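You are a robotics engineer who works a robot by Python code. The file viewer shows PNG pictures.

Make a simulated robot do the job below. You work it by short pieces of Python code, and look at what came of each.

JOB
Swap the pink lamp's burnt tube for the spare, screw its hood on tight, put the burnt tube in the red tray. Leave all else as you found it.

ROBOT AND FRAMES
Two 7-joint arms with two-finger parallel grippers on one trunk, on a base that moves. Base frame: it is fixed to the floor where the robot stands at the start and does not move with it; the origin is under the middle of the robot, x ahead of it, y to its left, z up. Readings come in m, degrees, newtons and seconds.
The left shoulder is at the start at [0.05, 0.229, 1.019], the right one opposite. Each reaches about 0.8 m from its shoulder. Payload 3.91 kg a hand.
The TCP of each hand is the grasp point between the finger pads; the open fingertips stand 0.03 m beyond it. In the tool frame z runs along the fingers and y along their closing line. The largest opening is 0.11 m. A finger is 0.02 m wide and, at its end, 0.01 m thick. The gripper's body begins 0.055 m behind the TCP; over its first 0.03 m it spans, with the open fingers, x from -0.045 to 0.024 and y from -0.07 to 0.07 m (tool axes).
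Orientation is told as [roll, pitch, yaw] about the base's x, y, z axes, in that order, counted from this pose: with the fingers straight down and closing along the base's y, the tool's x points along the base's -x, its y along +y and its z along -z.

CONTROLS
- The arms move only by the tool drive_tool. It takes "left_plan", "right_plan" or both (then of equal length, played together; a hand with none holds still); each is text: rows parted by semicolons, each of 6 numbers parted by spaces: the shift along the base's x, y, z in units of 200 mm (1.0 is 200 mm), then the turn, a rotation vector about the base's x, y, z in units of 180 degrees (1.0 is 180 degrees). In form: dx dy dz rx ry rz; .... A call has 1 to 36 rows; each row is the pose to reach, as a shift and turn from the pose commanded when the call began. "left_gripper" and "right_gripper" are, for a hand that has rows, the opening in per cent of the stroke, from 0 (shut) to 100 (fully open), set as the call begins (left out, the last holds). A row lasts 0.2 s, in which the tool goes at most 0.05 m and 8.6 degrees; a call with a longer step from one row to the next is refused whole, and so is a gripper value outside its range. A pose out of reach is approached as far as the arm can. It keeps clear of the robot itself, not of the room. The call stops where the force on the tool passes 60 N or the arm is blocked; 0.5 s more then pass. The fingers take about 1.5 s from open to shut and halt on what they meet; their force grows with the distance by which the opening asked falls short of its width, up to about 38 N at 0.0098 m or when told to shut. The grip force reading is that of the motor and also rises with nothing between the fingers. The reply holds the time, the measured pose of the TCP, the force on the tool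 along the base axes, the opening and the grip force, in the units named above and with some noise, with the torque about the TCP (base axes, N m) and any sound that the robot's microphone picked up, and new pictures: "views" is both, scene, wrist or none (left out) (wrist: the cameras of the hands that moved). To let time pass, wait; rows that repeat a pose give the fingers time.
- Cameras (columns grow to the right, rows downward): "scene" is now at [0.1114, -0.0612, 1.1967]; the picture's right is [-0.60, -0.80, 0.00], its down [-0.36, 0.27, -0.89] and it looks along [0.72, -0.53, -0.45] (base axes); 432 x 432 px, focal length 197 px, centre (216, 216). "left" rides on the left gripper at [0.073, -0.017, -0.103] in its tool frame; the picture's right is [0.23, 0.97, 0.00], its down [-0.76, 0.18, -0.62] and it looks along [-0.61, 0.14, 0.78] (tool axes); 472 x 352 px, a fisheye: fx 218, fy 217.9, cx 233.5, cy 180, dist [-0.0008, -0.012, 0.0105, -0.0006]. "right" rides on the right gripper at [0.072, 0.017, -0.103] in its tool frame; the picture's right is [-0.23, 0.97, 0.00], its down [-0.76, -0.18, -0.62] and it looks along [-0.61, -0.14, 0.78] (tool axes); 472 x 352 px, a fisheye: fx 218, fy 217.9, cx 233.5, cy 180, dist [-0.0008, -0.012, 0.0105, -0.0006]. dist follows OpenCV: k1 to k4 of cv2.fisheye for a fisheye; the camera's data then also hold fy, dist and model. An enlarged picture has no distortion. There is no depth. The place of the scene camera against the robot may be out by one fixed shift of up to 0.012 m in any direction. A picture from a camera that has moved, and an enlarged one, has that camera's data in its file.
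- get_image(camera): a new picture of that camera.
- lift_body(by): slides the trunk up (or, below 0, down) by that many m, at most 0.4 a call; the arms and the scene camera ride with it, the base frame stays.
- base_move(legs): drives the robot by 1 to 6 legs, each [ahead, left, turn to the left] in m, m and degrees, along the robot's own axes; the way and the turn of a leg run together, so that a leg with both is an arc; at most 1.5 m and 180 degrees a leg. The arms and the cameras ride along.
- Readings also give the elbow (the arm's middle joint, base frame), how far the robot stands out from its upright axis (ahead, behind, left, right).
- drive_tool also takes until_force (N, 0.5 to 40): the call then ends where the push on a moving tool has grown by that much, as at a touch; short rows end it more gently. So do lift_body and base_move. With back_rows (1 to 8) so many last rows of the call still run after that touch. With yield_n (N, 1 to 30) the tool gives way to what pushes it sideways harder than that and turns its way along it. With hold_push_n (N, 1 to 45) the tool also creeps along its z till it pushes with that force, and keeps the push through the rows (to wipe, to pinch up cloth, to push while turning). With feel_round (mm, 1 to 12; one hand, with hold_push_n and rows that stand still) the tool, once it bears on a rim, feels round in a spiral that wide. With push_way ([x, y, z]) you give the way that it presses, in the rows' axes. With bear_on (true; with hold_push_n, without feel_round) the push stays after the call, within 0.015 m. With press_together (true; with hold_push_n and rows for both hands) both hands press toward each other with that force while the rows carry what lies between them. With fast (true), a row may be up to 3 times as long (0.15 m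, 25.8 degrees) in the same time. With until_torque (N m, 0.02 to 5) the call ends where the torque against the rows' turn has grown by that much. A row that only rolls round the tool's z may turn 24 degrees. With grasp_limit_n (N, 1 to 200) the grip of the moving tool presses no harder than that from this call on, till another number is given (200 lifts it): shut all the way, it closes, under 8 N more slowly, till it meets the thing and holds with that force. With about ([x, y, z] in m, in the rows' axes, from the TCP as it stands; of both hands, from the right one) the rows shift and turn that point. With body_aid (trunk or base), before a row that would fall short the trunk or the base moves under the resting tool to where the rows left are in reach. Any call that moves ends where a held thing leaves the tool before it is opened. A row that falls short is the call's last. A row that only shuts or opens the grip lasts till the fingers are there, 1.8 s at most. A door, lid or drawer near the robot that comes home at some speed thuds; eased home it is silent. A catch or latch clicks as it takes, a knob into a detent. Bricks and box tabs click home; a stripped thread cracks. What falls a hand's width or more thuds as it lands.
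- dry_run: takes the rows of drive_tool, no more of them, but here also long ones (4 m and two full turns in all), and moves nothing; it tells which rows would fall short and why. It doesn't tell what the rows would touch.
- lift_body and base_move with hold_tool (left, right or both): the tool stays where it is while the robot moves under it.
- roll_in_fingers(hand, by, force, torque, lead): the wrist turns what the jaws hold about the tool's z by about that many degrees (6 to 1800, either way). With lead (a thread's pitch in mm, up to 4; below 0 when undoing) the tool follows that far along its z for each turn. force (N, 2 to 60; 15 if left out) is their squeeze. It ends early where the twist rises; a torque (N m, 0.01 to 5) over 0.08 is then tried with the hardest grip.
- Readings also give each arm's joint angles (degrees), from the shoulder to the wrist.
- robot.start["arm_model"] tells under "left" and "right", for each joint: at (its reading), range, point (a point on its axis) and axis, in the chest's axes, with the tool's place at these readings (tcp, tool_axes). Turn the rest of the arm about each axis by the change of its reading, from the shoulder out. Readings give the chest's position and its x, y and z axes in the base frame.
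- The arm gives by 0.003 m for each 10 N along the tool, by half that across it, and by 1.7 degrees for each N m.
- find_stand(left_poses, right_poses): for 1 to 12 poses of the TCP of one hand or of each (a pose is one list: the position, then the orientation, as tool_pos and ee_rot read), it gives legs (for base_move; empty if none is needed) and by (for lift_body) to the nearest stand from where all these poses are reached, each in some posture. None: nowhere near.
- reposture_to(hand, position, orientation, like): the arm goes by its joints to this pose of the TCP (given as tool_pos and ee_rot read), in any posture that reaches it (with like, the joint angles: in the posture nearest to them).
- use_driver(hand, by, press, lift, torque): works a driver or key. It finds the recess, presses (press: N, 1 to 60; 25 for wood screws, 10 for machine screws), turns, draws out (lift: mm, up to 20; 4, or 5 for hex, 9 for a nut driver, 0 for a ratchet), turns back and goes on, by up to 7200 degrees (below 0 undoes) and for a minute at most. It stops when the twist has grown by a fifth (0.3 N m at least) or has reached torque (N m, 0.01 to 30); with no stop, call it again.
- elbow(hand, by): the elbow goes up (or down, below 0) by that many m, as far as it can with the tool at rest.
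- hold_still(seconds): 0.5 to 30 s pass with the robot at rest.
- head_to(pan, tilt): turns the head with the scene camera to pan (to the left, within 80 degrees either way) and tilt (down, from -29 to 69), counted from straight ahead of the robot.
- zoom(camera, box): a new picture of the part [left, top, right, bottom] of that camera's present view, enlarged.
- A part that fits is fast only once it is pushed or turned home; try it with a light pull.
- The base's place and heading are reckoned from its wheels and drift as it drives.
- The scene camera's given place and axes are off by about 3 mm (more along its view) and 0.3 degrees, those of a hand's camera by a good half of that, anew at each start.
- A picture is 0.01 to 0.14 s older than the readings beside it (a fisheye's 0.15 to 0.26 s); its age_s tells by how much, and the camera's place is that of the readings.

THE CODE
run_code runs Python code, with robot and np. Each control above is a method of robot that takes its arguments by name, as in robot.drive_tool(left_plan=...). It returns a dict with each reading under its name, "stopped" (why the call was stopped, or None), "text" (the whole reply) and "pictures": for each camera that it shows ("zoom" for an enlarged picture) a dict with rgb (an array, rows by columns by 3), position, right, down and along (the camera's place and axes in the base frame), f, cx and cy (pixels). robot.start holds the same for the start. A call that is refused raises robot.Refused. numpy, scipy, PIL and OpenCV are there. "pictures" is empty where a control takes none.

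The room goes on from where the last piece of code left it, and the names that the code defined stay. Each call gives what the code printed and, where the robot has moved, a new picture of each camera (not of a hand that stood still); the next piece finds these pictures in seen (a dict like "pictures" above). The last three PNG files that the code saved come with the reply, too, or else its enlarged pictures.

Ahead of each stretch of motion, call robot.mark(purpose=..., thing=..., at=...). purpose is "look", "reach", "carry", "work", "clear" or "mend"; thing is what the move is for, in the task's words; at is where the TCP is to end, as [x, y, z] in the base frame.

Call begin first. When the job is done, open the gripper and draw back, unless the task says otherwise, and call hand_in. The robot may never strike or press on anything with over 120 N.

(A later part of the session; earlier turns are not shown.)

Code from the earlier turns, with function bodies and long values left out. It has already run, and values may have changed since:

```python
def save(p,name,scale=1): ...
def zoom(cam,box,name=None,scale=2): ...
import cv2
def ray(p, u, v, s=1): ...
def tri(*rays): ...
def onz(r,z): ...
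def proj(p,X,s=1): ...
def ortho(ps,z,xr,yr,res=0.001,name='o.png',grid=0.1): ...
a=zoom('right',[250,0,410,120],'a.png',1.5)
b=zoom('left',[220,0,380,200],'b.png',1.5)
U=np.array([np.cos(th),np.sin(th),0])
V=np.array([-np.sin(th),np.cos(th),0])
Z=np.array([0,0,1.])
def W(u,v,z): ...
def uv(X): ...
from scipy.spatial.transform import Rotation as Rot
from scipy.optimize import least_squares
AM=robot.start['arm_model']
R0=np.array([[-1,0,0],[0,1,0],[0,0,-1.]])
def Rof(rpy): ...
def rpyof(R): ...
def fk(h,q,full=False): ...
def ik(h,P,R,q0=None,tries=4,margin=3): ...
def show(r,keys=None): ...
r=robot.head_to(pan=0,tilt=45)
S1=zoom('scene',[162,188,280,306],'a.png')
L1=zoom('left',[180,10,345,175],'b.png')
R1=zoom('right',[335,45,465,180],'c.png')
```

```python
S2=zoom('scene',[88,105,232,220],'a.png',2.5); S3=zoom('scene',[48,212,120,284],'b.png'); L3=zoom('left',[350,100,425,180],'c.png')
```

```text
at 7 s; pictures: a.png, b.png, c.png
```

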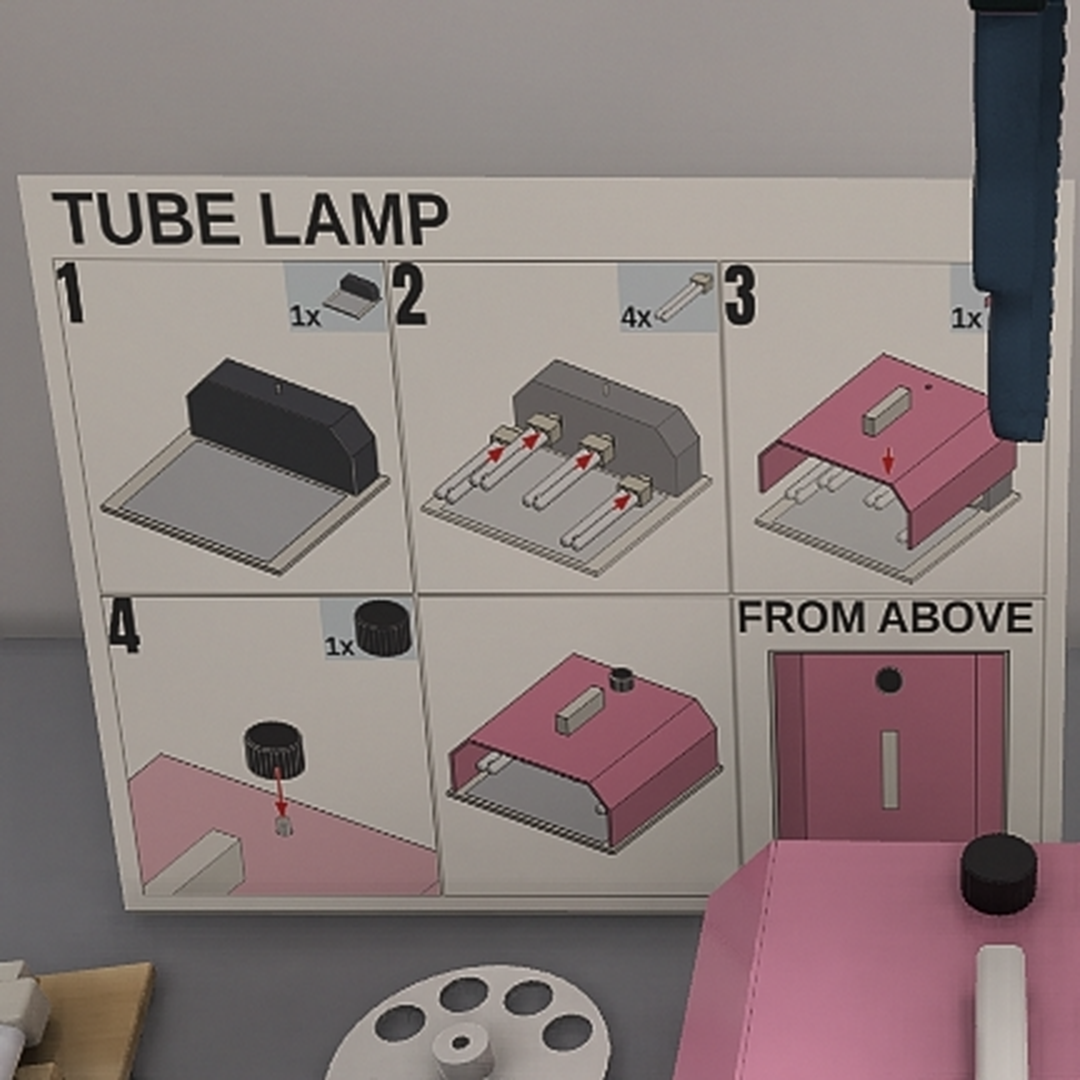

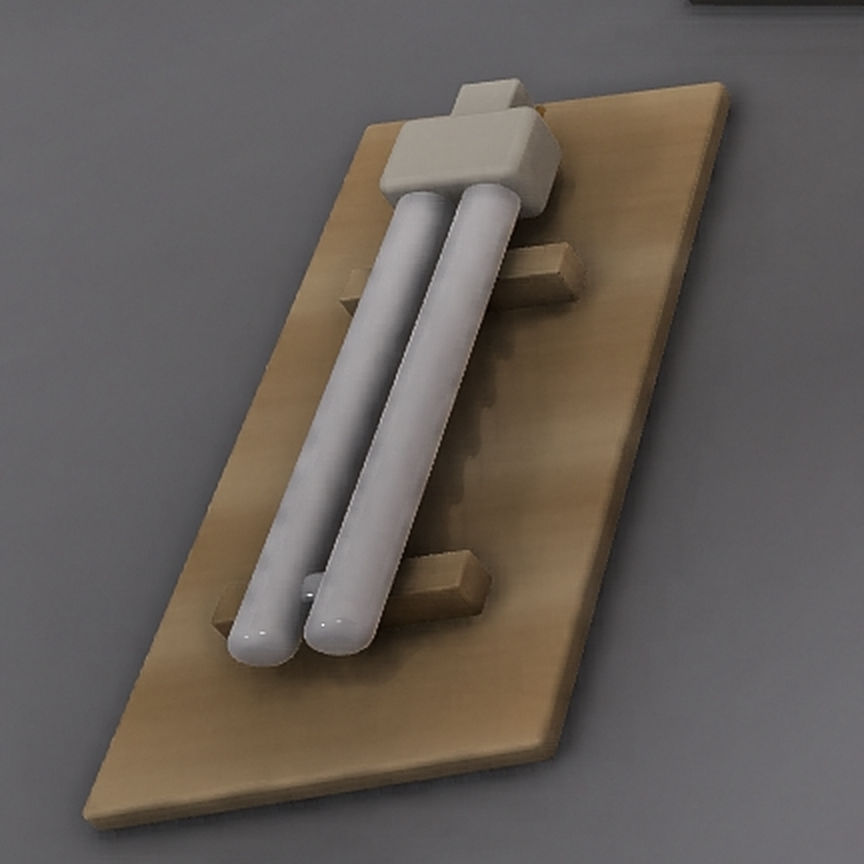

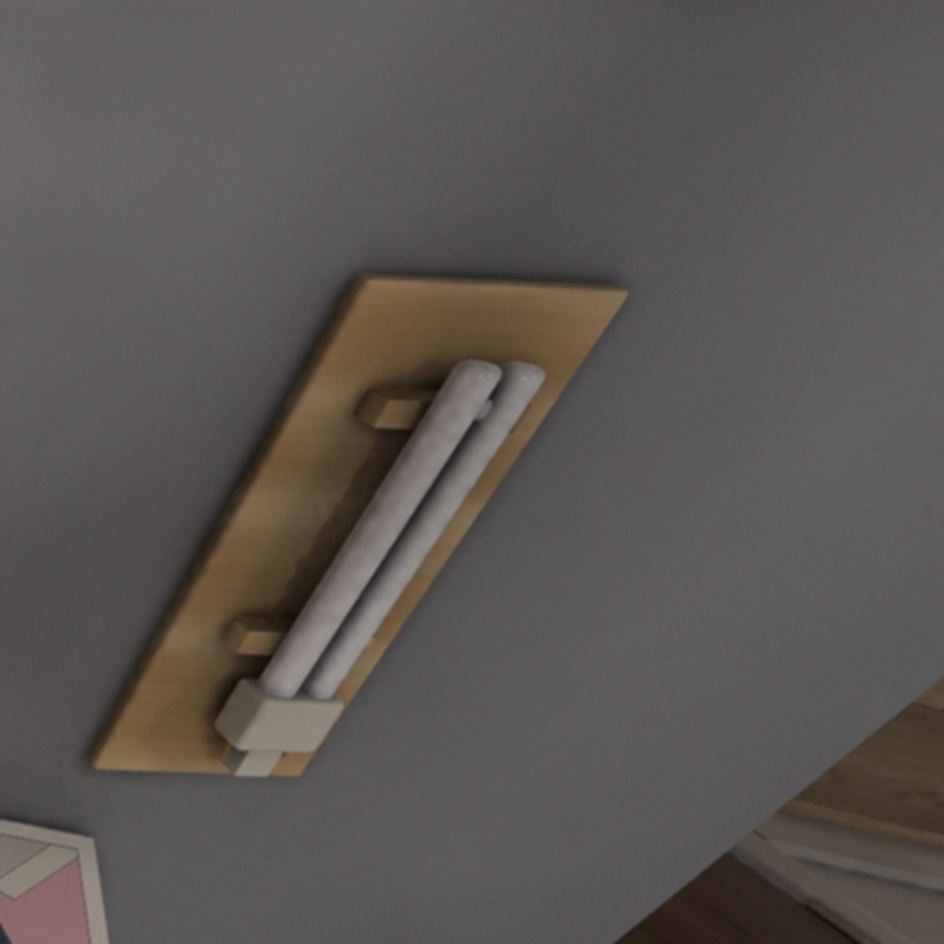

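```python
pts={'topFL':((135,651),(738,376),(748,553)),'topFR':((745,658),(277,226),(415,632)),'shFL':((48,698),(773,390),(727,546)),'shFR':((825,708),(198,204),(336,639)),
'baseFL':((59,792),None,(647,542)),'baseFR':((806,800),(201,196),(290,628)),'topBL':((214,107),(497,892),(533,892)),'topBR':((651,112),(171,825),None),'nut':((433,123),(353,830),(444,890))}
for n,(s,l,r_) in pts.items():
    rs=[ray(p,*q,2) for p,q in zip((S1,L1,R1),(s,l,r_)) if q]
    x,e=tri(*rs); o='%s all %s %s'%(n,uv(x),np.round(e,4))
    if l and r_:
        x,e=tri(*rs[1:]); o+=' | hands %s %s'%(uv(x),np.round(e,4))
    print(o)
def zat(cam,X,half,name=None,scale=2):
    p=robot.get_image(camera=cam)['pictures'][cam]; u,v=proj(p,X)
    h,w=p['rgb'].shape[:2]
    u=min(max(u,half),w-half); v=min(max(v,half),h-half)
    return zoom(cam,[int(round(u-half)),int(round(v-half)),int(round(u+half)),int(round(v+half))],name,scale)
X=W(0.86,-0.335,0.885)
S4=zat('scene',X,36,'a.png');L4=zat('left',X,42,'b.png');R4=zat('right',X,40,'c.png')
```

```text
topFL all [ 0.6798 -0.2377  0.8867] [0.0044 0.0032 0.0015] | hands [ 0.6813 -0.2347  0.8858] [0.0008 0.0008]
topFR all [ 0.6784 -0.411   0.8858] [0.0045 0.0033 0.0015] | hands [ 0.6801 -0.4086  0.8844] [0.0008 0.0008]
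shFL all [ 0.681  -0.2069  0.8515] [0.0031 0.003  0.0005] | hands [ 0.6819 -0.2019  0.8475] [0.0005 0.0005]
shFR all [ 0.6779 -0.4403  0.8552] [0.004  0.0032 0.0013] | hands [ 0.6794 -0.4383  0.8536] [0.001 0.001]
baseFL all [ 0.6746 -0.2051  0.8009] [0.0025 0.0025]
baseFR all [ 0.6732 -0.4447  0.8005] [0.0041 0.0031 0.0013] | hands [ 0.6748 -0.4426  0.7987] [0.0009 0.0009]
topBL all [ 0.9136 -0.2389  0.8866] [0.0032 0.0032 0.0008] | hands [ 0.9178 -0.2337  0.8824] [0.0005 0.0005]
topBR all [ 0.9159 -0.4137  0.8818] [0.0038 0.0038]
nut all [ 0.889  -0.3259  0.8967] [0.0028 0.0037 0.0027] | hands [ 0.8937 -0.3206  0.8891] [0.0014 0.0014]
at 7 s; pictures: a.png, b.png, c.png
```

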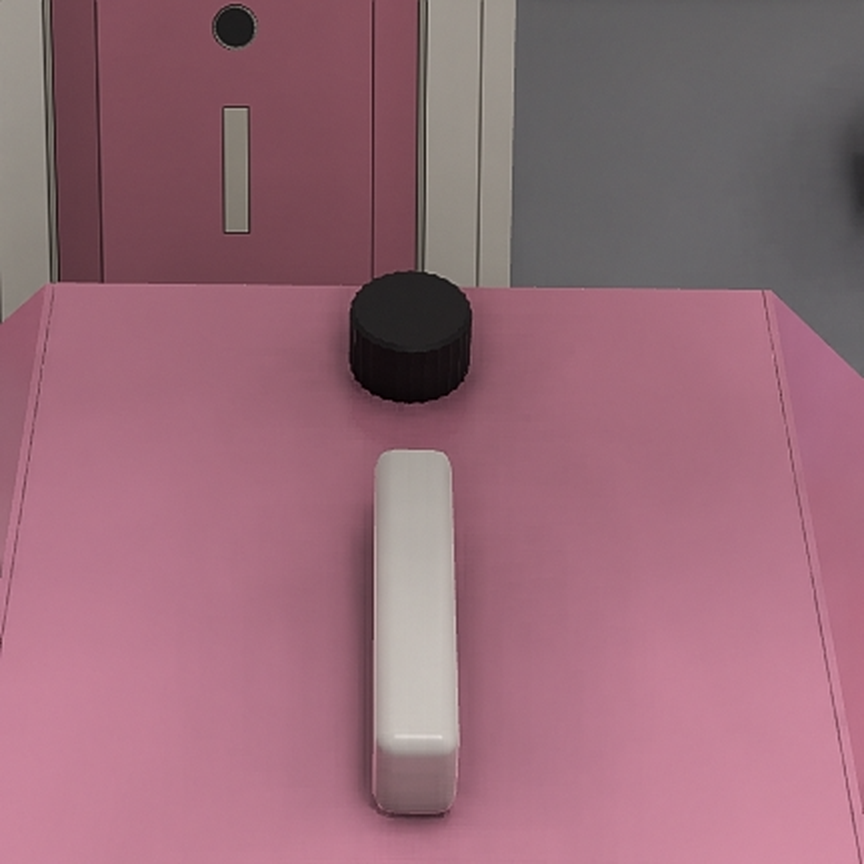

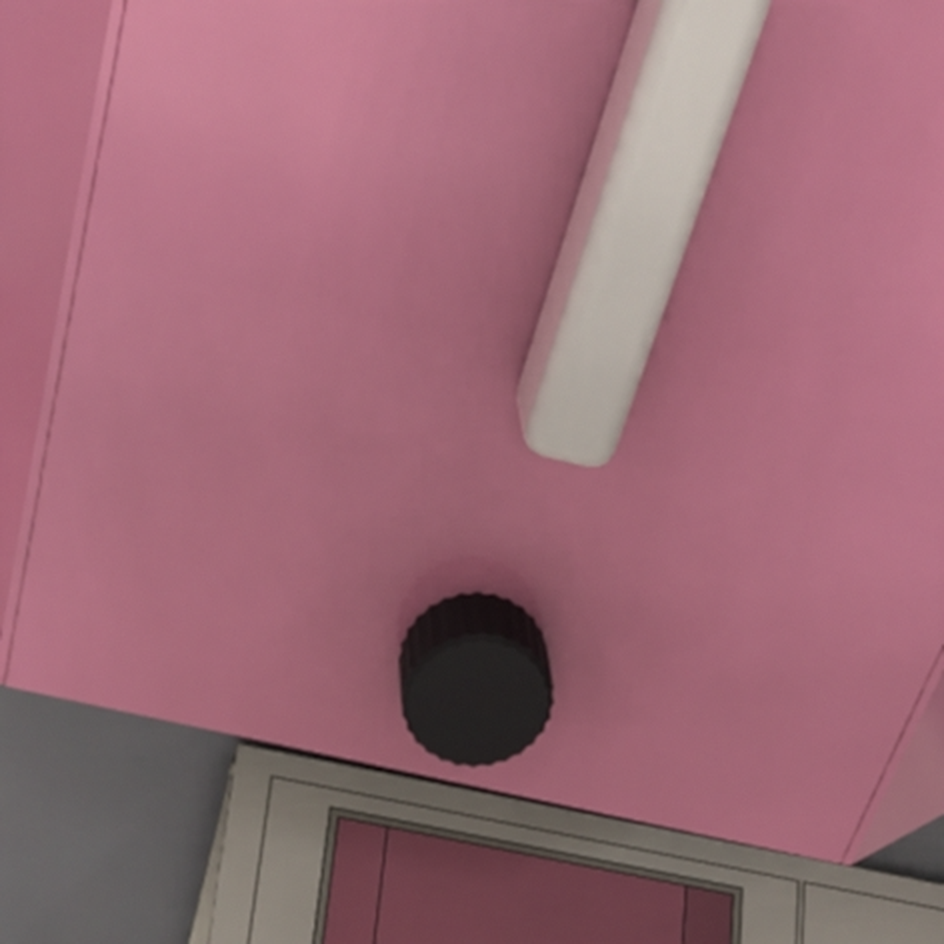

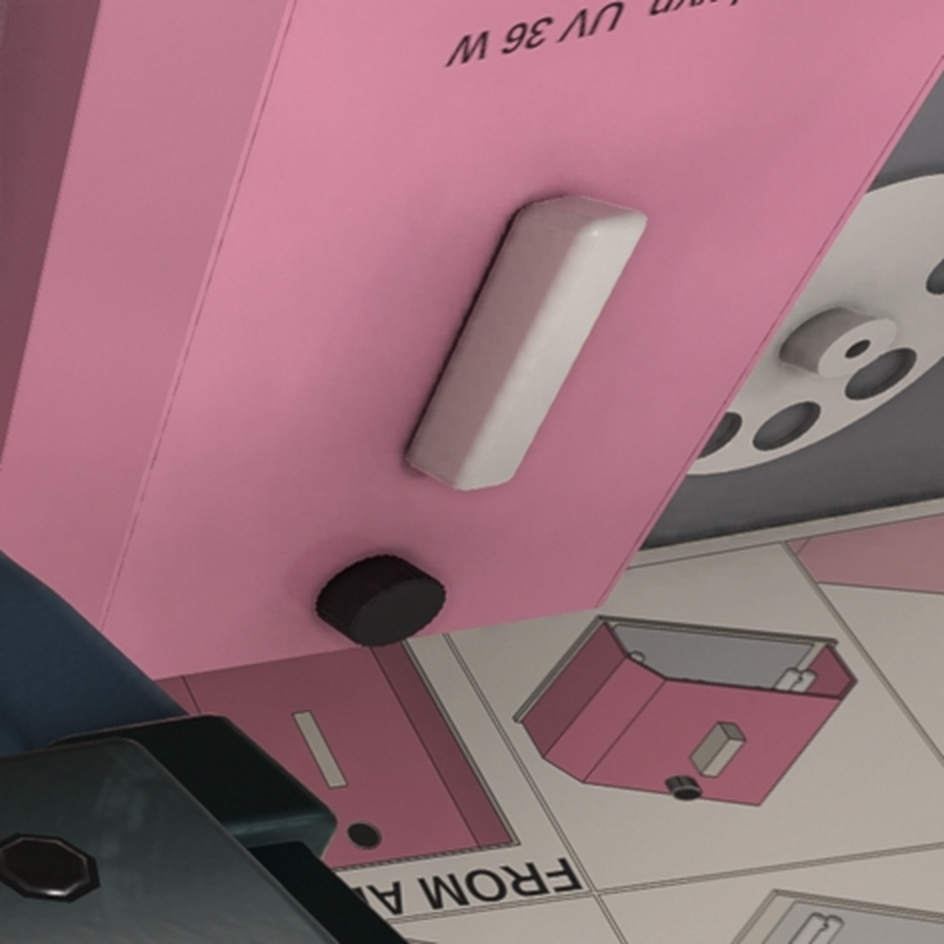

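```python
nut,e=tri(ray(L4,477,700,2),ray(R4,398,615,2)); print('nut',uv(nut),e)
hf,e=tri(ray(L4,570,461,2),ray(R4,487,487,2)); print('handle far',uv(hf),e)
hn,e=tri(ray(L1,450,547,2),ray(R4,620,218,2)); print('handle near',uv(hn),e)
bl,e=tri(ray(L4,845,864,2),ray(R4,597,607,2)); print('BL',uv(bl),e)
br,e=tri(ray(L4,5,684,2),ray(R1,415,632,2)) 
dh,e=tri(ray(L1,701,812,2),ray(R4,857,349,2)); print('disc hole',uv(dh),e)
obs=[(nut,ray(S4,411,310,2)),(hf,ray(S4,413,451,2)),(bl,ray(S4,52,283,2)),(dh,ray(S2,460,1042,2.5))]
for n in ('topFL','topFR','shFL','shFR','baseFR'):
    s,l,r_=pts[n]; obs.append((tri(ray(L1,*l,2),ray(R1,*r_,2))[0],ray(S1,*s,2)))
s=least_squares(lambda t:np.concatenate([np.cross(X-o-t,d) for X,(o,d) in obs]+[t*0.1]),np.zeros(3)); SH=s.x; print('shift',uv(SH),np.abs(s.fun).max())
def sc(p):
    q=dict(p); q['position']=np.array(p['position'])+SH; return q
print('nut dia',np.linalg.norm(onz(ray(L4,402,700,2),nut[2])-onz(ray(L4,552,700,2),nut[2])))
print('handle w',np.linalg.norm(onz(ray(sc(S4),376,600,2),.906)-onz(ray(sc(S4),456,600,2),.906)))
ps=[sc(zoom('scene',b)) for b in ([0,170,170,340],[130,170,300,340],[262,170,432,340])]
def orthoUV(ps,z,ur,vr,res,name,grid=0.05):
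    Rm=np.array([U,V,Z]); qs=[]
    for p in ps:
        q=dict(p)
        for k in ('position','right','down','along'): q[k]=Rm@np.array(p[k])
        qs.append(q)
    ortho(qs,z,ur,vr,res,name,grid)
orthoUV(ps,0.79,(0.55,1.2),(-1.05,0.45),0.0011,'o.png',0.1)
Lw=zoom('left',[330,40,472,220]); orthoUV([Lw],0.79,(0.55,1.2),(-0.3,0.45),0.001,'b.png',0.1)
```

```text
nut [ 0.8891 -0.323   0.901 ] [0.0005737879417225521, 0.0005737879417223909]
handle far [ 0.8373 -0.3217  0.9076] [0.0007737459419029615, 0.0007737459419029191]
handle near [ 0.7568 -0.3225  0.9078] [0.0005489401371992274, 0.0005489401371992894]
BL [ 0.9182 -0.2343  0.8822] [0.0008654107841199883, 0.0008654107841202399]
disc hole [ 0.8787 -0.1021  0.8057] [0.00013676230758286306, 0.00013676230758280882]
shift [0.0027 0.0062 0.0009] 0.0019680131989259775
nut dia 0.027930043516698748
handle w 0.016190936493477675
at 7 s; pictures: o.png, b.png
```

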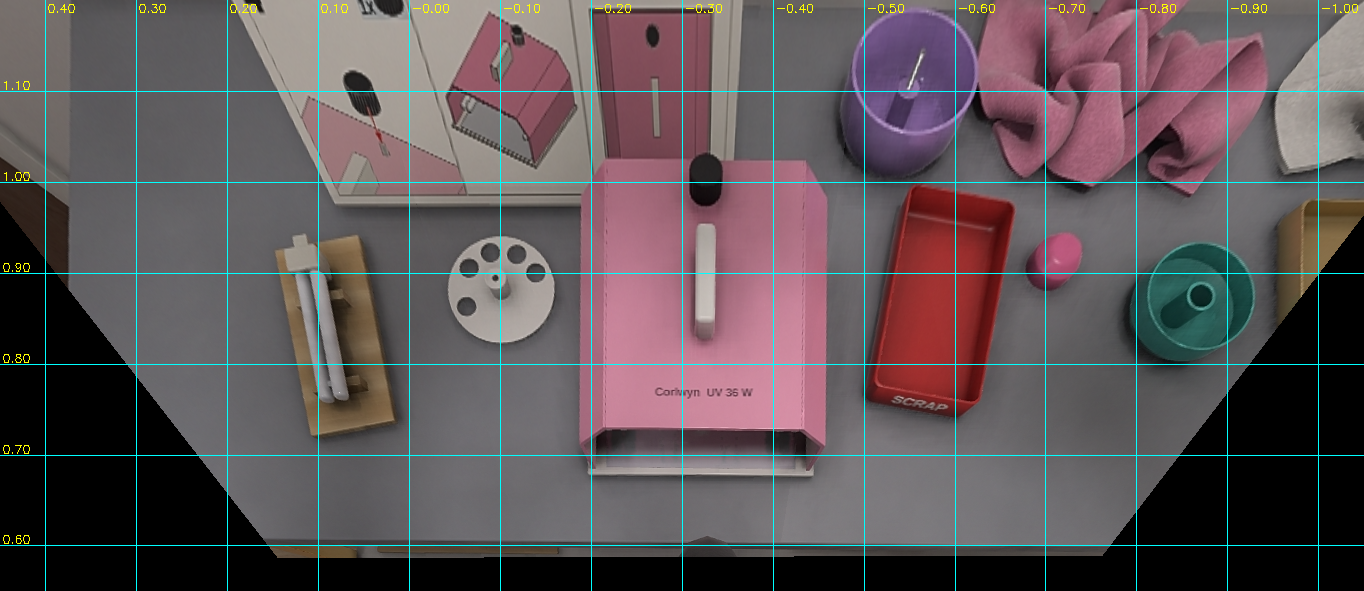

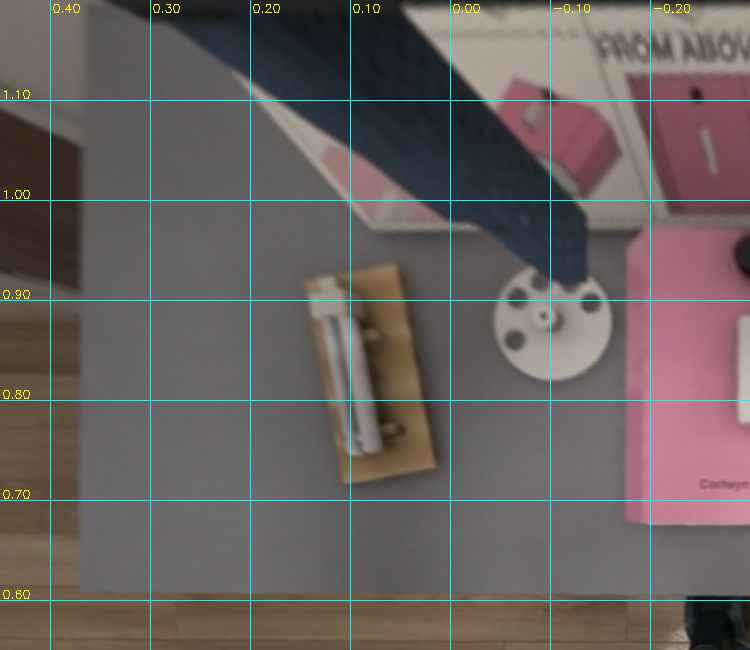

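```python
o,d=ray(sc(S2),18,176,2.5); cb=onz(ray(sc(S2),125,910,2.5),0.79); t=(cb@V-o@V)/(d@V); print('card foot',uv(cb),'top',uv(o+t*d))
ST={'last':r}
def pose(h):
    r=ST['last']; return np.array(r[h+'_tool_pos']),Rof(r[h+'_ee_rot'])
def path(P0,Ra,way,speed=0.035,rs=6.5,n=None,rnd=0.04):
    # way: list of (P,R or None); returns rows of (P,R), corners rounded, eased ends
    Ps=[P0]+[np.array(w[0],float) for w in way]; Rs=[Ra]
    for w in way: Rs.append(w[1] if w[1] is not None else Rs[-1])
    k=speed/np.radians(rs)
    N=[np.r_[p,k*Rot.from_matrix(R@Ra.T).as_rotvec()] for p,R in zip(Ps,Rs)]
    D=[N[0]]
    for i in range(1,len(N)-1):
        a,b,c=N[i-1],N[i],N[i+1]; la=np.linalg.norm(b-a); lc=np.linalg.norm(c-b)
        p=b+(a-b)*min(rnd/max(la,1e-9),0.45); q=b+(c-b)*min(rnd/max(lc,1e-9),0.45)
        for t in np.linspace(0,1,12): D.append((1-t)**2*p+2*t*(1-t)*b+t*t*q)
    D.append(N[-1]); D=np.array(D)
    dd=np.diff(D,axis=0); s=np.r_[0,np.cumsum(np.maximum(np.linalg.norm(dd[:,:3],axis=1),np.linalg.norm(dd[:,3:],axis=1)))]
    if n is None: n=min(36,max(2,int(np.ceil(s[-1]/speed))+2))
    w=np.minimum(1,np.minimum(np.arange(1,n+1)/2.5,np.arange(n,0,-1)/3.5)); ss=np.cumsum(w)/w.sum()*s[-1]
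    rows=np.array([np.interp(ss,s,D[:,j]) for j in range(6)]).T
    rows[:,:3]-=P0; rows[:,3:]/=k
    return rows
def txt(rows): return '; '.join(' '.join('%.5f'%x for x in np.r_[r[:3]/0.2,r[3:]/np.pi]) for r in rows)
def rep(r,hs=('left','right')):
    ST['last']=r
    print('t',r['time'],'stopped:',r['stopped'])
    for h in hs:
        print(' ',h,'uvz',uv(np.array(r[h+'_tool_pos'])),'rot',r[h+'_ee_rot'],'F',np.round(uv(np.array(r[h+'_ft_force'])),1),'T',np.round(uv(np.array(r[h+'_ft_torque'])),2),'open',r[h+'_opening'],'grip',r[h+'_grip_force'],'q',r[h+'_joint angles'],'elbow',np.round(uv(np.array(r[h+'_elbow'])),2))
    known=set(robot.start.keys())
    for l in r['text'].split('\n'):
        if l.split(':')[0] not in known: print('  >',l)
def go(left=None,right=None,lg=None,rg=None,speed=0.035,n=None,dry=False,rnd=0.04,hold=0,**kw):
    ways={h:w for h,w in (('left',left),('right',right)) if w is not None}
    if n is None: n=max(len(path(*pose(h),w,speed,rnd=rnd)) for h,w in ways.items())
    a={}
    for h,w in ways.items():
        rows=path(*pose(h),w,speed,n=n,rnd=rnd); rows=np.vstack([rows]+[rows[-1:]]*hold); a[h+'_plan']=txt(rows)
    if dry: print(robot.dry_run(**a)['text']); return
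    if lg is not None: a['left_gripper']=lg
    if rg is not None: a['right_gripper']=rg
    r=robot.drive_tool(**a,**kw); rep(r,tuple(ways)); return r
def mark(p,t,X): robot.mark(purpose=p,thing=t,at=[float(x) for x in X])
RD=Rof([0,0,-14])
nutP=np.array([nut[0],nut[1],0.9165])
go(left=[(nutP,RD)],dry=True)
mark('reach',"the hood's nut",nutP)
r=go(left=[(nutP+[0,0,0.10],RD),(nutP+[0,0,0.04],RD)],lg=45)
L5=zat('left',nut,45,'a.png')
print(robot.get_image(camera='left').keys())
```

```text
card foot [0.9754 0.0816 0.79  ] top [1.1324 0.0816 1.0589]
every row is in reach
t 9.5 stopped: None
  left uvz [ 0.8896 -0.3243  0.954 ] rot [0.0, 0.2, -13.8] F [-0.5 -0.4  0.4] T [-0.    0.01 -0.02] open 0.0499 grip 0.1 q [94.9, 4.7, -93.2, 63.2, 95.6, -89.9, 58.2] elbow [ 0.71 -0.08  1.14]
  > left joints allow a turn about the tool's z of: [230.0, -110.0]
dict_keys(['stopped', 'text', 'taken', 'pictures'])
at 10 s; pictures: scene, left, a.png
```

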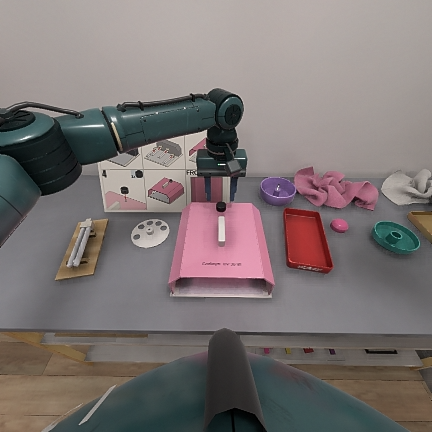

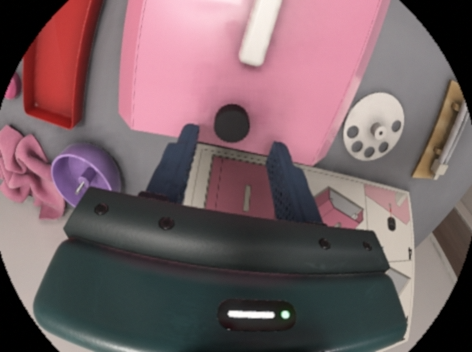

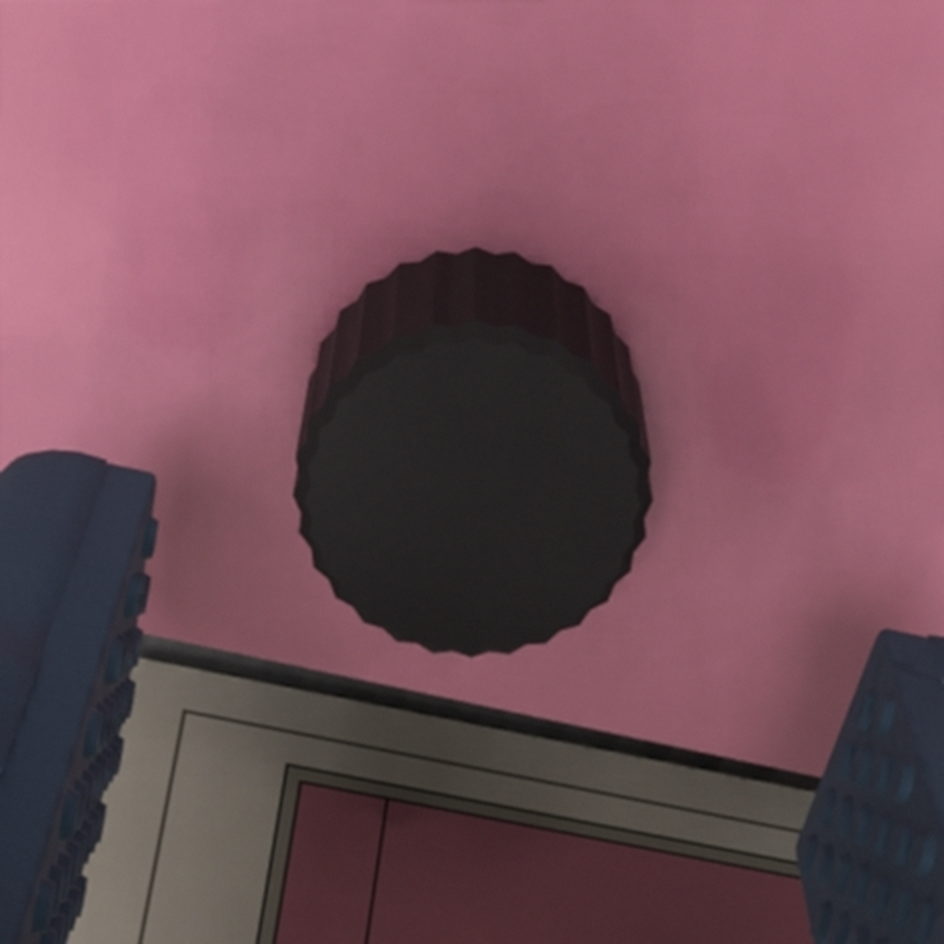

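```python
x,e=tri(ray(L5,473,489,2),ray(L4,477,700,2),ray(R4,398,615,2)); print(uv(x),e)
x,e=tri(ray(L5,473,489,2),ray(R4,398,615,2)); print(uv(x),e)
for z in (0.899,0.901,0.903):
    P=np.array([uv(onz(ray(L5,*q,2),z)) for q in [(294,495),(652,497),(471,657),(480,323),(333,598),(609,601),(394,641),(549,644)]])
    s=least_squares(lambda c:np.hypot(P[:,0]-c[0],P[:,1]-c[1])-c[2],[0.89,-0.32,0.014]); print(z,s.x,s.fun.round(4))
    o,d=ray(L5,475,248,2); zz=least_squares(lambda zz:np.hypot(*(uv(onz((o,d),zz[0]))[:2]-s.x[:2]))-s.x[2],[0.885]).x; print(' bottom',zz)
print(uv(L5['position']))
S5=zat('scene',nut+[0,0,0.02],36,'a.png'); R5=zat('right',nut+[0,0,0.02],36,'b.png')
```

```text
[ 0.8885 -0.3234  0.9015] [0.00041918615480044606, 0.0008121454820106393, 0.00044281719042525486]
[ 0.888  -0.3236  0.9016] [8.07208154725619e-05, 8.072081547240512e-05]
0.899 [ 0.8901 -0.3232  0.0146] [-0.     -0.     -0.0002 -0.      0.0001  0.     -0.      0.0001]
 bottom [0.8818]
0.901 [ 0.8892 -0.3234  0.0144] [-0.     -0.     -0.0002 -0.      0.0001  0.     -0.      0.0001]
 bottom [0.8841]
0.903 [ 0.8883 -0.3236  0.0142] [-0.     -0.     -0.0002 -0.      0.0001  0.     -0.      0.0001]
 bottom [0.8863]
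[ 0.8189 -0.3393  1.0577]
at 10 s; pictures: a.png, b.png
```

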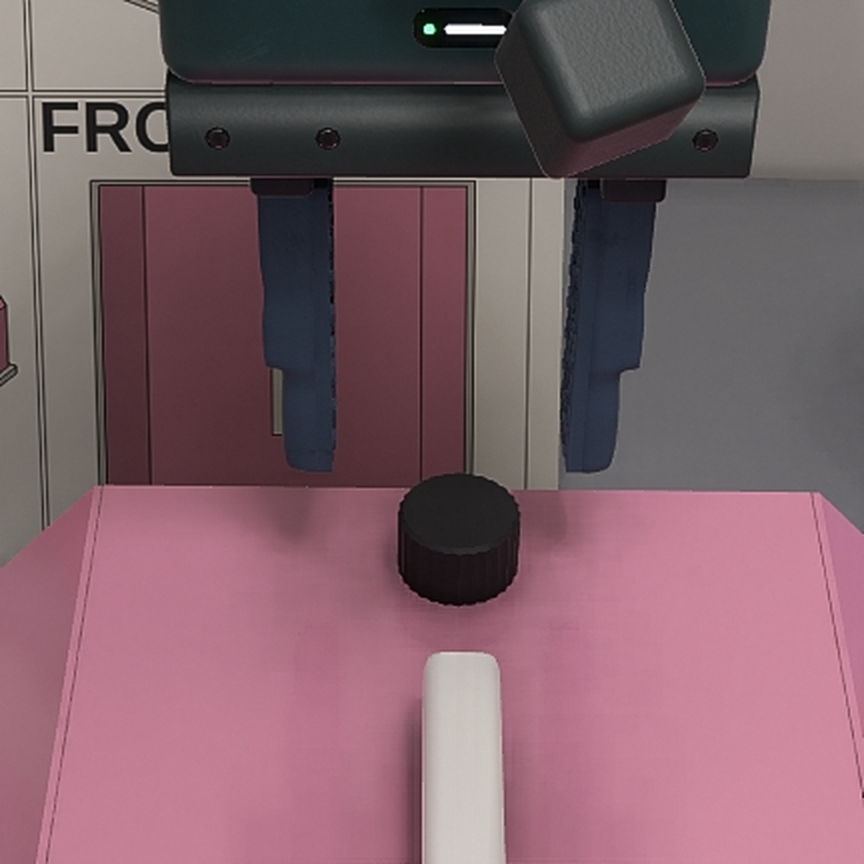

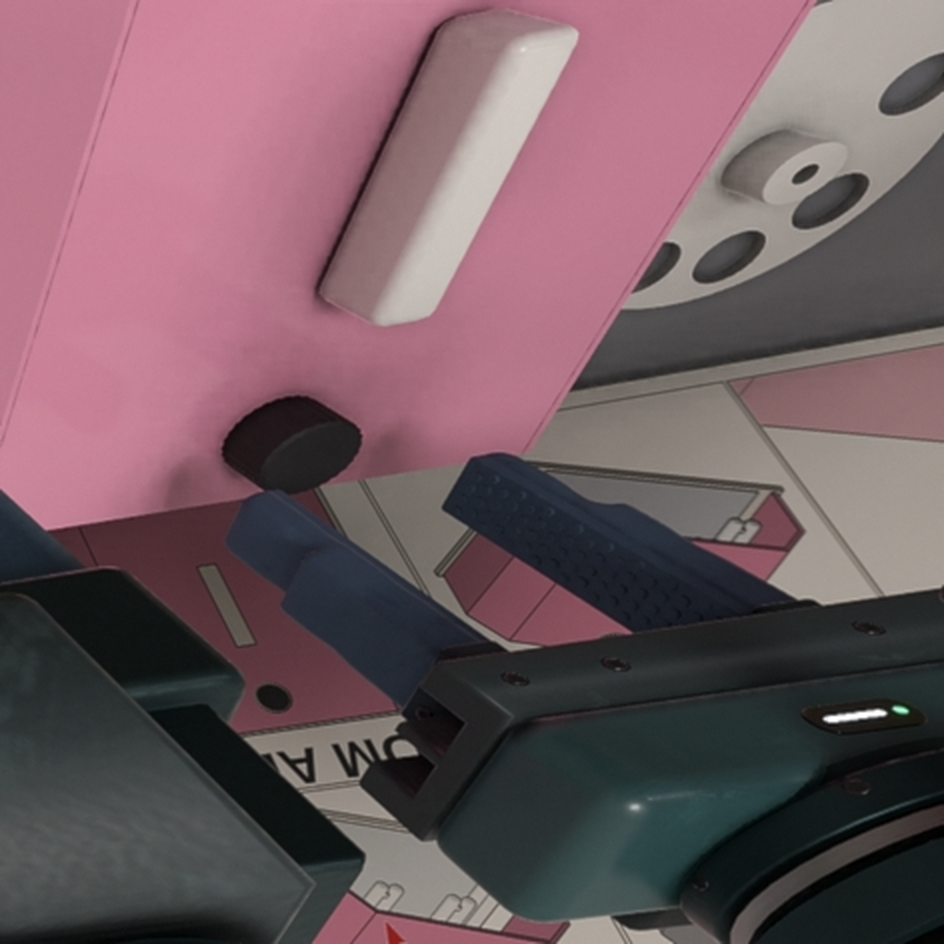

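```python
for i in range(4):
    p=robot.get_image(camera='left')['pictures']['left']; print(uv(p['position']),p['along'],uv(robot.get_image(camera='right')['pictures']['right']['position']),uv(robot.get_image(camera='scene')['pictures']['scene']['position']))
print(uv(R4['position']),uv(S4['position']),uv(np.array(ST['last']['chest position'])))
for z in (0.923,0.925,0.927):
    a_=uv(onz(ray(L5,155,475,2),z)); b_=uv(onz(ray(L5,882,630,2),z)); print(a_,b_,(a_+b_)/2)
print('tip corner',uv(tri(ray(L5,882,630,2),ray(R5,472,459,2))[0]))
print('nut',uv(tri(ray(L5,473,489,2),ray(R5,312,459,2))[0]))
print(ST['last']['text'])
```

```text
[ 0.8189 -0.3393  1.0577] [ 0.6224 -0.0048 -0.7827] [ 0.6021 -0.661   1.2267] [ 0.4757 -0.3157  1.2657]
[ 0.8189 -0.3393  1.0577] [ 0.6224 -0.0048 -0.7827] [ 0.6021 -0.661   1.2267] [ 0.4757 -0.3157  1.2657]
[ 0.8189 -0.3393  1.0577] [ 0.6224 -0.0048 -0.7827] [ 0.6021 -0.661   1.2267] [ 0.4757 -0.3157  1.2657]
[ 0.8189 -0.3393  1.0577] [ 0.6224 -0.0048 -0.7827] [ 0.6021 -0.661   1.2267] [ 0.4757 -0.3157  1.2657]
[ 0.6021 -0.661   1.2267] [ 0.4756 -0.3157  1.2661] [ 0.3558 -0.3154  1.1203]
[ 0.8826 -0.3472  0.923 ] [ 0.8823 -0.2946  0.923 ] [ 0.8824 -0.3209  0.923 ]
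[ 0.8816 -0.3471  0.925 ] [ 0.8814 -0.2953  0.925 ] [ 0.8815 -0.3212  0.925 ]
[ 0.8807 -0.347   0.927 ] [ 0.8804 -0.2959  0.927 ] [ 0.8806 -0.3215  0.927 ]
tip corner [ 0.8845 -0.2926  0.9175]
nut [ 0.8876 -0.3235  0.9016]
time: 9.5
left_tool_pos: [0.7847, -0.5299, 0.954]
left_ee_rot: [0.0, 0.2, -13.8]
left_ft_force: [-0.6, -0.3, 0.4]
left_ft_torque: [0.0, 0.01, -0.02]
left_opening: 0.0499
left_grip_force: 0.1
left_joint angles: [94.9, 4.7, -93.2, 63.2, 95.6, -89.9, 58.2]
left_elbow: [0.6732, -0.2475, 1.1409]
right_tool_pos: [0.4921, -0.8183, 1.1241]
right_ee_rot: [0.0, -0.1, -13.7]
right_ft_force: [0.0, -1.3, -0.7]
right_ft_torque: [-0.02, -0.01, 0.0]
right_opening: 0.1102
right_grip_force: 0.1
right_joint angles: [5.2, 117.2, 17.6, 116.3, 124.7, -96.7, 31.5]
right_elbow: [0.2024, -0.8946, 1.2658]
left joints allow a turn about the tool's z of: [230.0, -110.0]
trunk travel left (down, up): [-0.339, 0.164]
robot x, y, heading: [0.2665, -0.3919, -13.4]
stands out: [0.581, 0.295, 0.298, 0.575]
chest position: [0.2689, -0.3921, 1.1203]
chest axes: [[0.9714, -0.2374, 0.0], [0.2374, 0.9714, 0.0], [0.0, 0.0, 1.0]]
head pan, tilt: [-0.1, 45.0]
at 10 s; pictures: none, as the robot has not moved
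```

```python
MOUNT={'left':np.array([0.0727,-0.017,-0.103]),'right':np.array([0.0724,0.017,-0.103])}
RC={}
for h in MOUNT:
    p=robot.start['pictures'][h]; Rt=np.array(AM[h]['tool_axes']).T
    RC[h]=Rt.T@np.array([p['right'],p['down'],p['along']]).T
def pose(h):
    p=robot.get_image(camera=h)['pictures'][h]
    R=Rot.from_matrix(np.array([p['right'],p['down'],p['along']]).T@RC[h].T).as_matrix()
    return np.array(p['position'])-R@MOUNT[h],R
def fkw(h):
    r=ST['last']; P,R=fk(h,r[h+'_joint angles']); C=np.array(r['chest axes']); return C@P+r['chest position'],C@R
def pp(h):
    P,R=pose(h); print('  cam-pose',h,uv(P),rpyof(R).round(2)); return P,R
for h in MOUNT:
    pp(h); P,R=fkw(h); print('  fk',uv(P),rpyof(R).round(2))
nutP=W(0.8888,-0.3236,0.9175)
mark('reach',"the hood's nut",nutP)
r=go(left=[(nutP,RD)],n=5); pp('left')
L6=zat('left',nut,50,'a.png');S6=zat('scene',nut+[0,0,0.01],36,'b.png'); R6=zat('right',nut+[0,0,0.01],30,'c.png')
```

```text
cam-pose left [ 0.8913 -0.3216  0.9546] [  0.21   0.14 -13.78]
  fk [ 0.8327 -0.0758  0.9562] [ 0.16  0.08 13.59]
  cam-pose right [ 0.6746 -0.6776  1.1237] [  0.01  -0.01 -13.74]
  fk [ 0.8046 -0.4876  1.1246] [-0.    0.06 13.67]
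t 10.9 stopped: None
  left uvz [ 0.8881 -0.3259  0.9224] rot [0.0, -0.1, -14.3] F [-0.   1.4  6.2] T [ 0.11  0.08 -0.02] open 0.0499 grip 0.1 q [91.6, 4.8, -94.2, 64.1, 93.1, -87.0, 58.6] elbow [ 0.72 -0.08  1.12]
  > left joints allow a turn about the tool's z of: [230.0, -110.0]
  cam-pose left [ 0.8868 -0.3235  0.9223] [  0.09  -0.06 -14.31]
at 11 s; pictures: scene, left, a.png, b.png, c.png
```

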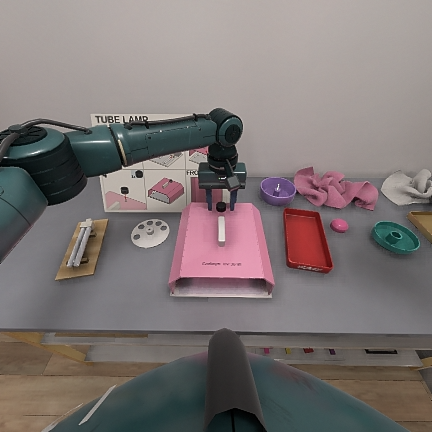

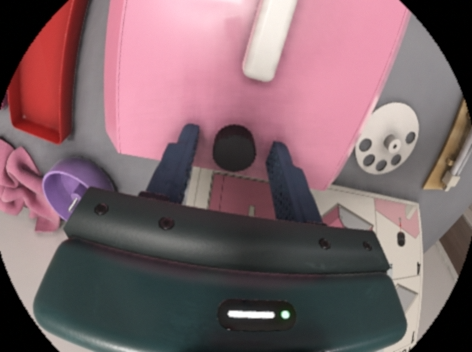

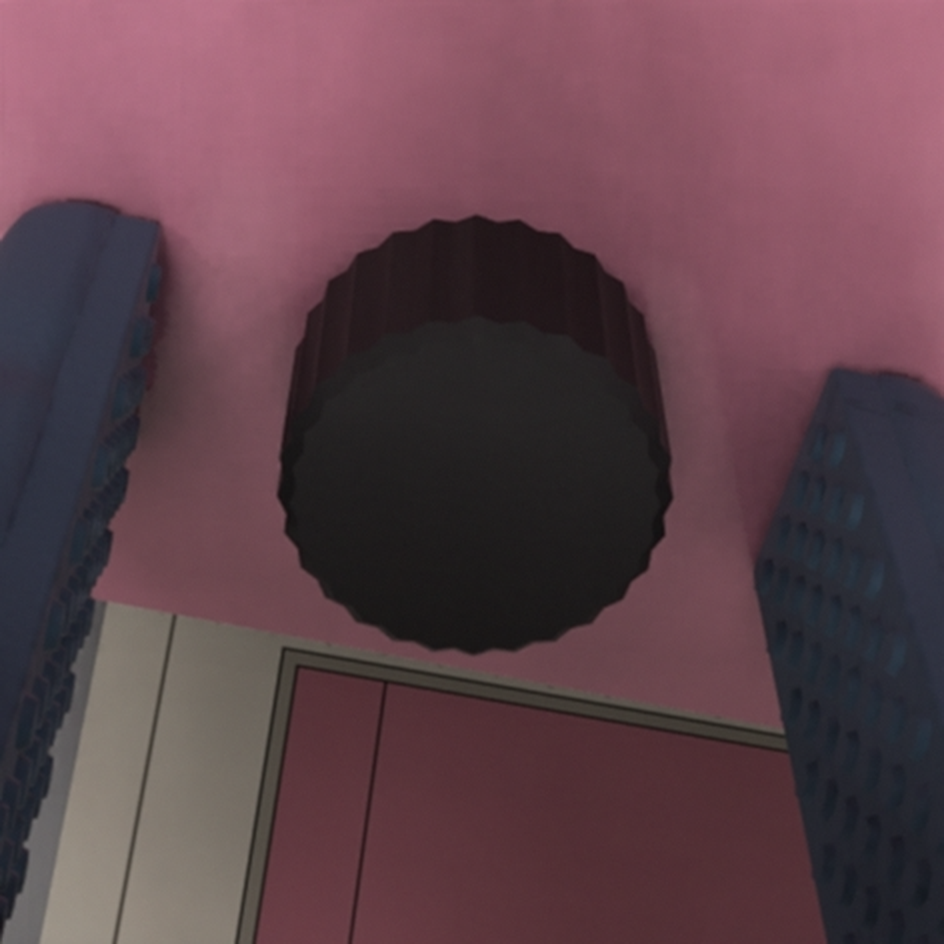

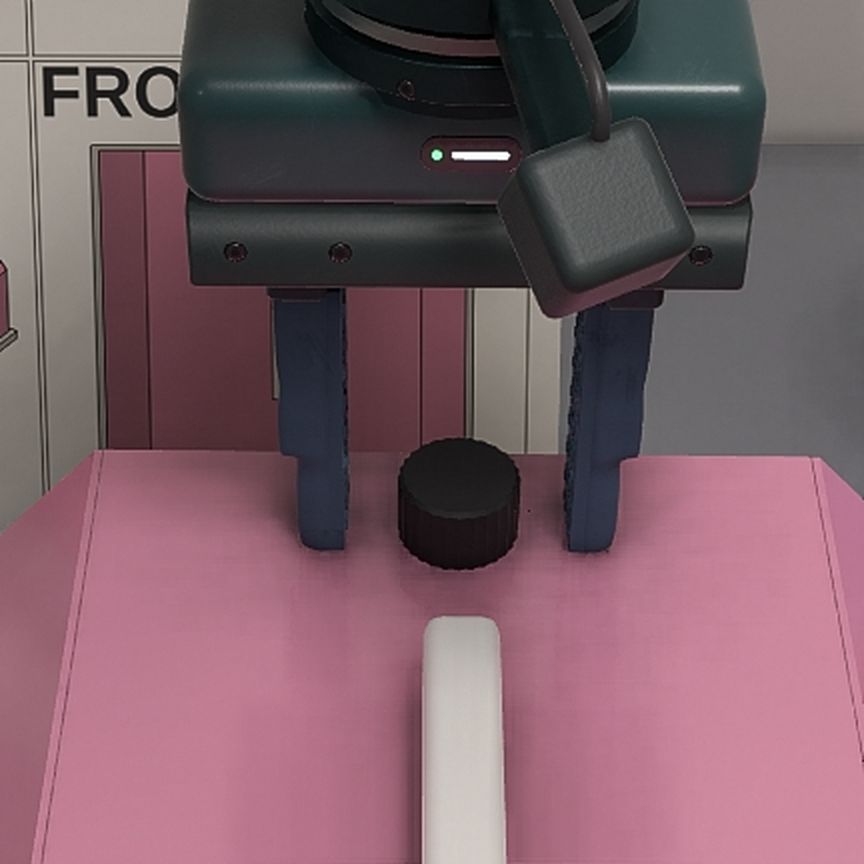

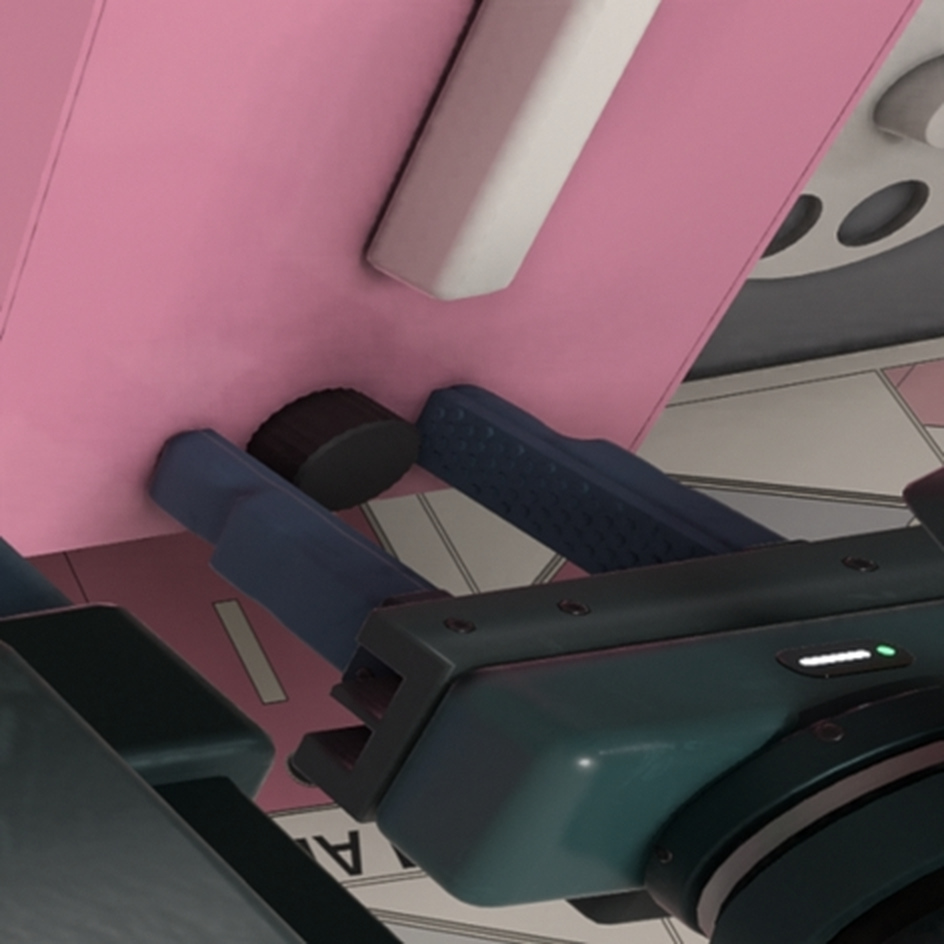

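```python
def fkw(h):
    r=ST['last']; P,R=fk(h,r[h+'_joint angles']); C=np.array(r['chest axes']).T; return C@P+r['chest position'],C@R
P,R=fkw('left'); print('fk',uv(P),rpyof(R).round(2))
P,R=fk('left',[94.9, 4.7, -93.2, 63.2, 95.6, -89.9, 58.2]); C=np.array(ST['last']['chest axes']).T; print('fk before',uv(C@P+[0.2689, -0.3921, 1.1203]))
def circ(p,qs,z,s=2):
    P=np.array([uv(onz(ray(p,*q,s),z)) for q in qs]); c0=P.mean(0)
    return least_squares(lambda c:np.hypot(P[:,0]-c[0],P[:,1]-c[1])-c[2],[c0[0],c0[1],0.014]).x
for z in (0.901,0.903,0.905): print(z,circ(L6,[(278,497),(673,498),(473,654),(478,317),(322,598),(627,599),(389,638),(557,641)],z))
for z in (0.884,0.886,0.888):
    a_=uv(onz(ray(L6,159,221,2),z)); b_=uv(onz(ray(L6,834,369,2),z)); c_=uv(onz(ray(L6,756,572,2),z)); print(a_,b_,c_,(a_+c_)/2)
print('tip corner',tri(ray(L6,834,369,2),ray(R6,431,392,2))[1],uv(tri(ray(L6,834,369,2),ray(R6,431,392,2))[0]))
print('nut',uv(tri(ray(L6,475,485,2),ray(R6,359,464,2))[0]))
print('nut LS',uv(tri(ray(L6,475,485,2),ray(sc(S6),459.5,477,2))[0]),'RS',uv(tri(ray(R6,359,464,2),ray(sc(S6),459.5,477,2))[0]))
print(uv(R6['position']),uv(S6['position']))
```

```text
fk [ 0.8872 -0.3247  0.9236] [  0.02  -0.14 -14.29]
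fk before [ 0.8895 -0.3228  0.9564]
0.901 [ 0.8895 -0.3224  0.0149]
0.903 [ 0.8883 -0.3227  0.0147]
0.905 [ 0.8871 -0.323   0.0144]
[ 0.8809 -0.3495  0.884 ] [ 0.8814 -0.2943  0.884 ] [ 0.9019 -0.2942  0.884 ] [ 0.8914 -0.3219  0.884 ]
[ 0.8799 -0.3494  0.886 ] [ 0.8805 -0.2949  0.886 ] [ 0.9006 -0.2949  0.886 ] [ 0.8903 -0.3221  0.886 ]
[ 0.879  -0.3493  0.888 ] [ 0.8795 -0.2956  0.888 ] [ 0.8994 -0.2955  0.888 ] [ 0.8892 -0.3224  0.888 ]
tip corner [0.0003064093413085289, 0.00030640934130858816] [ 0.8829 -0.2936  0.8816]
nut [ 0.8879 -0.3225  0.9006]
nut LS [ 0.8883 -0.3227  0.9014] RS [ 0.8873 -0.3227  0.9013]
[ 0.6017 -0.661   1.2268] [ 0.4753 -0.3156  1.2659]
at 11 s; pictures: none, as the robot has not moved
```

```python
def rel(h,d,n=2,rot=(0,0,0),g=None,hold=0,**kw):
    D=W(*d); rv=np.radians(W(*rot))
    rows=[np.r_[D,rv]*(i+1)/n for i in range(n)]; rows+= [rows[-1]]*hold
    a={h+'_plan':txt(rows)}
    if g is not None: a[h+'_gripper']=g
    r=robot.drive_tool(**a,**kw); rep(r,(h,)); return r
mark('reach',"the hood's nut",W(0.886,-0.324,0.9245))
r=rel('left',(-0.0014,-0.0006,0.0045),n=2,g=36); pp('left')
if r['left_ft_force'][2]<2.5:
    NUT0=dict(r); mark('work',"the hood's nut",W(0.886,-0.324,0.930))
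    r=robot.roll_in_fingers(hand='left',by=-1800,force=20,torque=0.8,lead=-1.0); rep(r,('left',)); pp('left')
L7=zat('left',nut,50,'a.png');S7=zat('scene',nut+[0,0,0.01],36,'b.png')
```

```text
t 11.7 stopped: None
  left uvz [ 0.8859 -0.3268  0.9228] rot [0.0, -0.1, -14.3] F [-0.2  0.3 -0.1] T [0.04 0.03 0.01] open 0.0401 grip 0.0 q [91.7, 5.0, -94.1, 64.8, 93.1, -87.1, 59.2] elbow [ 0.71 -0.08  1.12]
  > left joints allow a turn about the tool's z of: [230.0, -110.0]
  cam-pose left [ 0.886  -0.3259  0.9246] [  0.04  -0.2  -14.24]
t 69.1 stopped: it has come off its thread and is still held
  left uvz [ 0.8867 -0.3258  0.933 ] rot [0.5, -0.6, 76.0] F [0.2 0.3 0.4] T [0.03 0.02 0.01] open 0.0272 grip 18.5 q [69.2, -3.3, -50.9, 63.5, 50.4, -113.3, 140.9] elbow [ 0.7  -0.12  1.02]
  > fingers rolled: -1530.0
  > strokes: 10
  cam-pose left [ 0.887  -0.3266  0.9334] [ 0.54 -0.52 75.94]
at 69 s; pictures: scene, left, a.png, b.png
```

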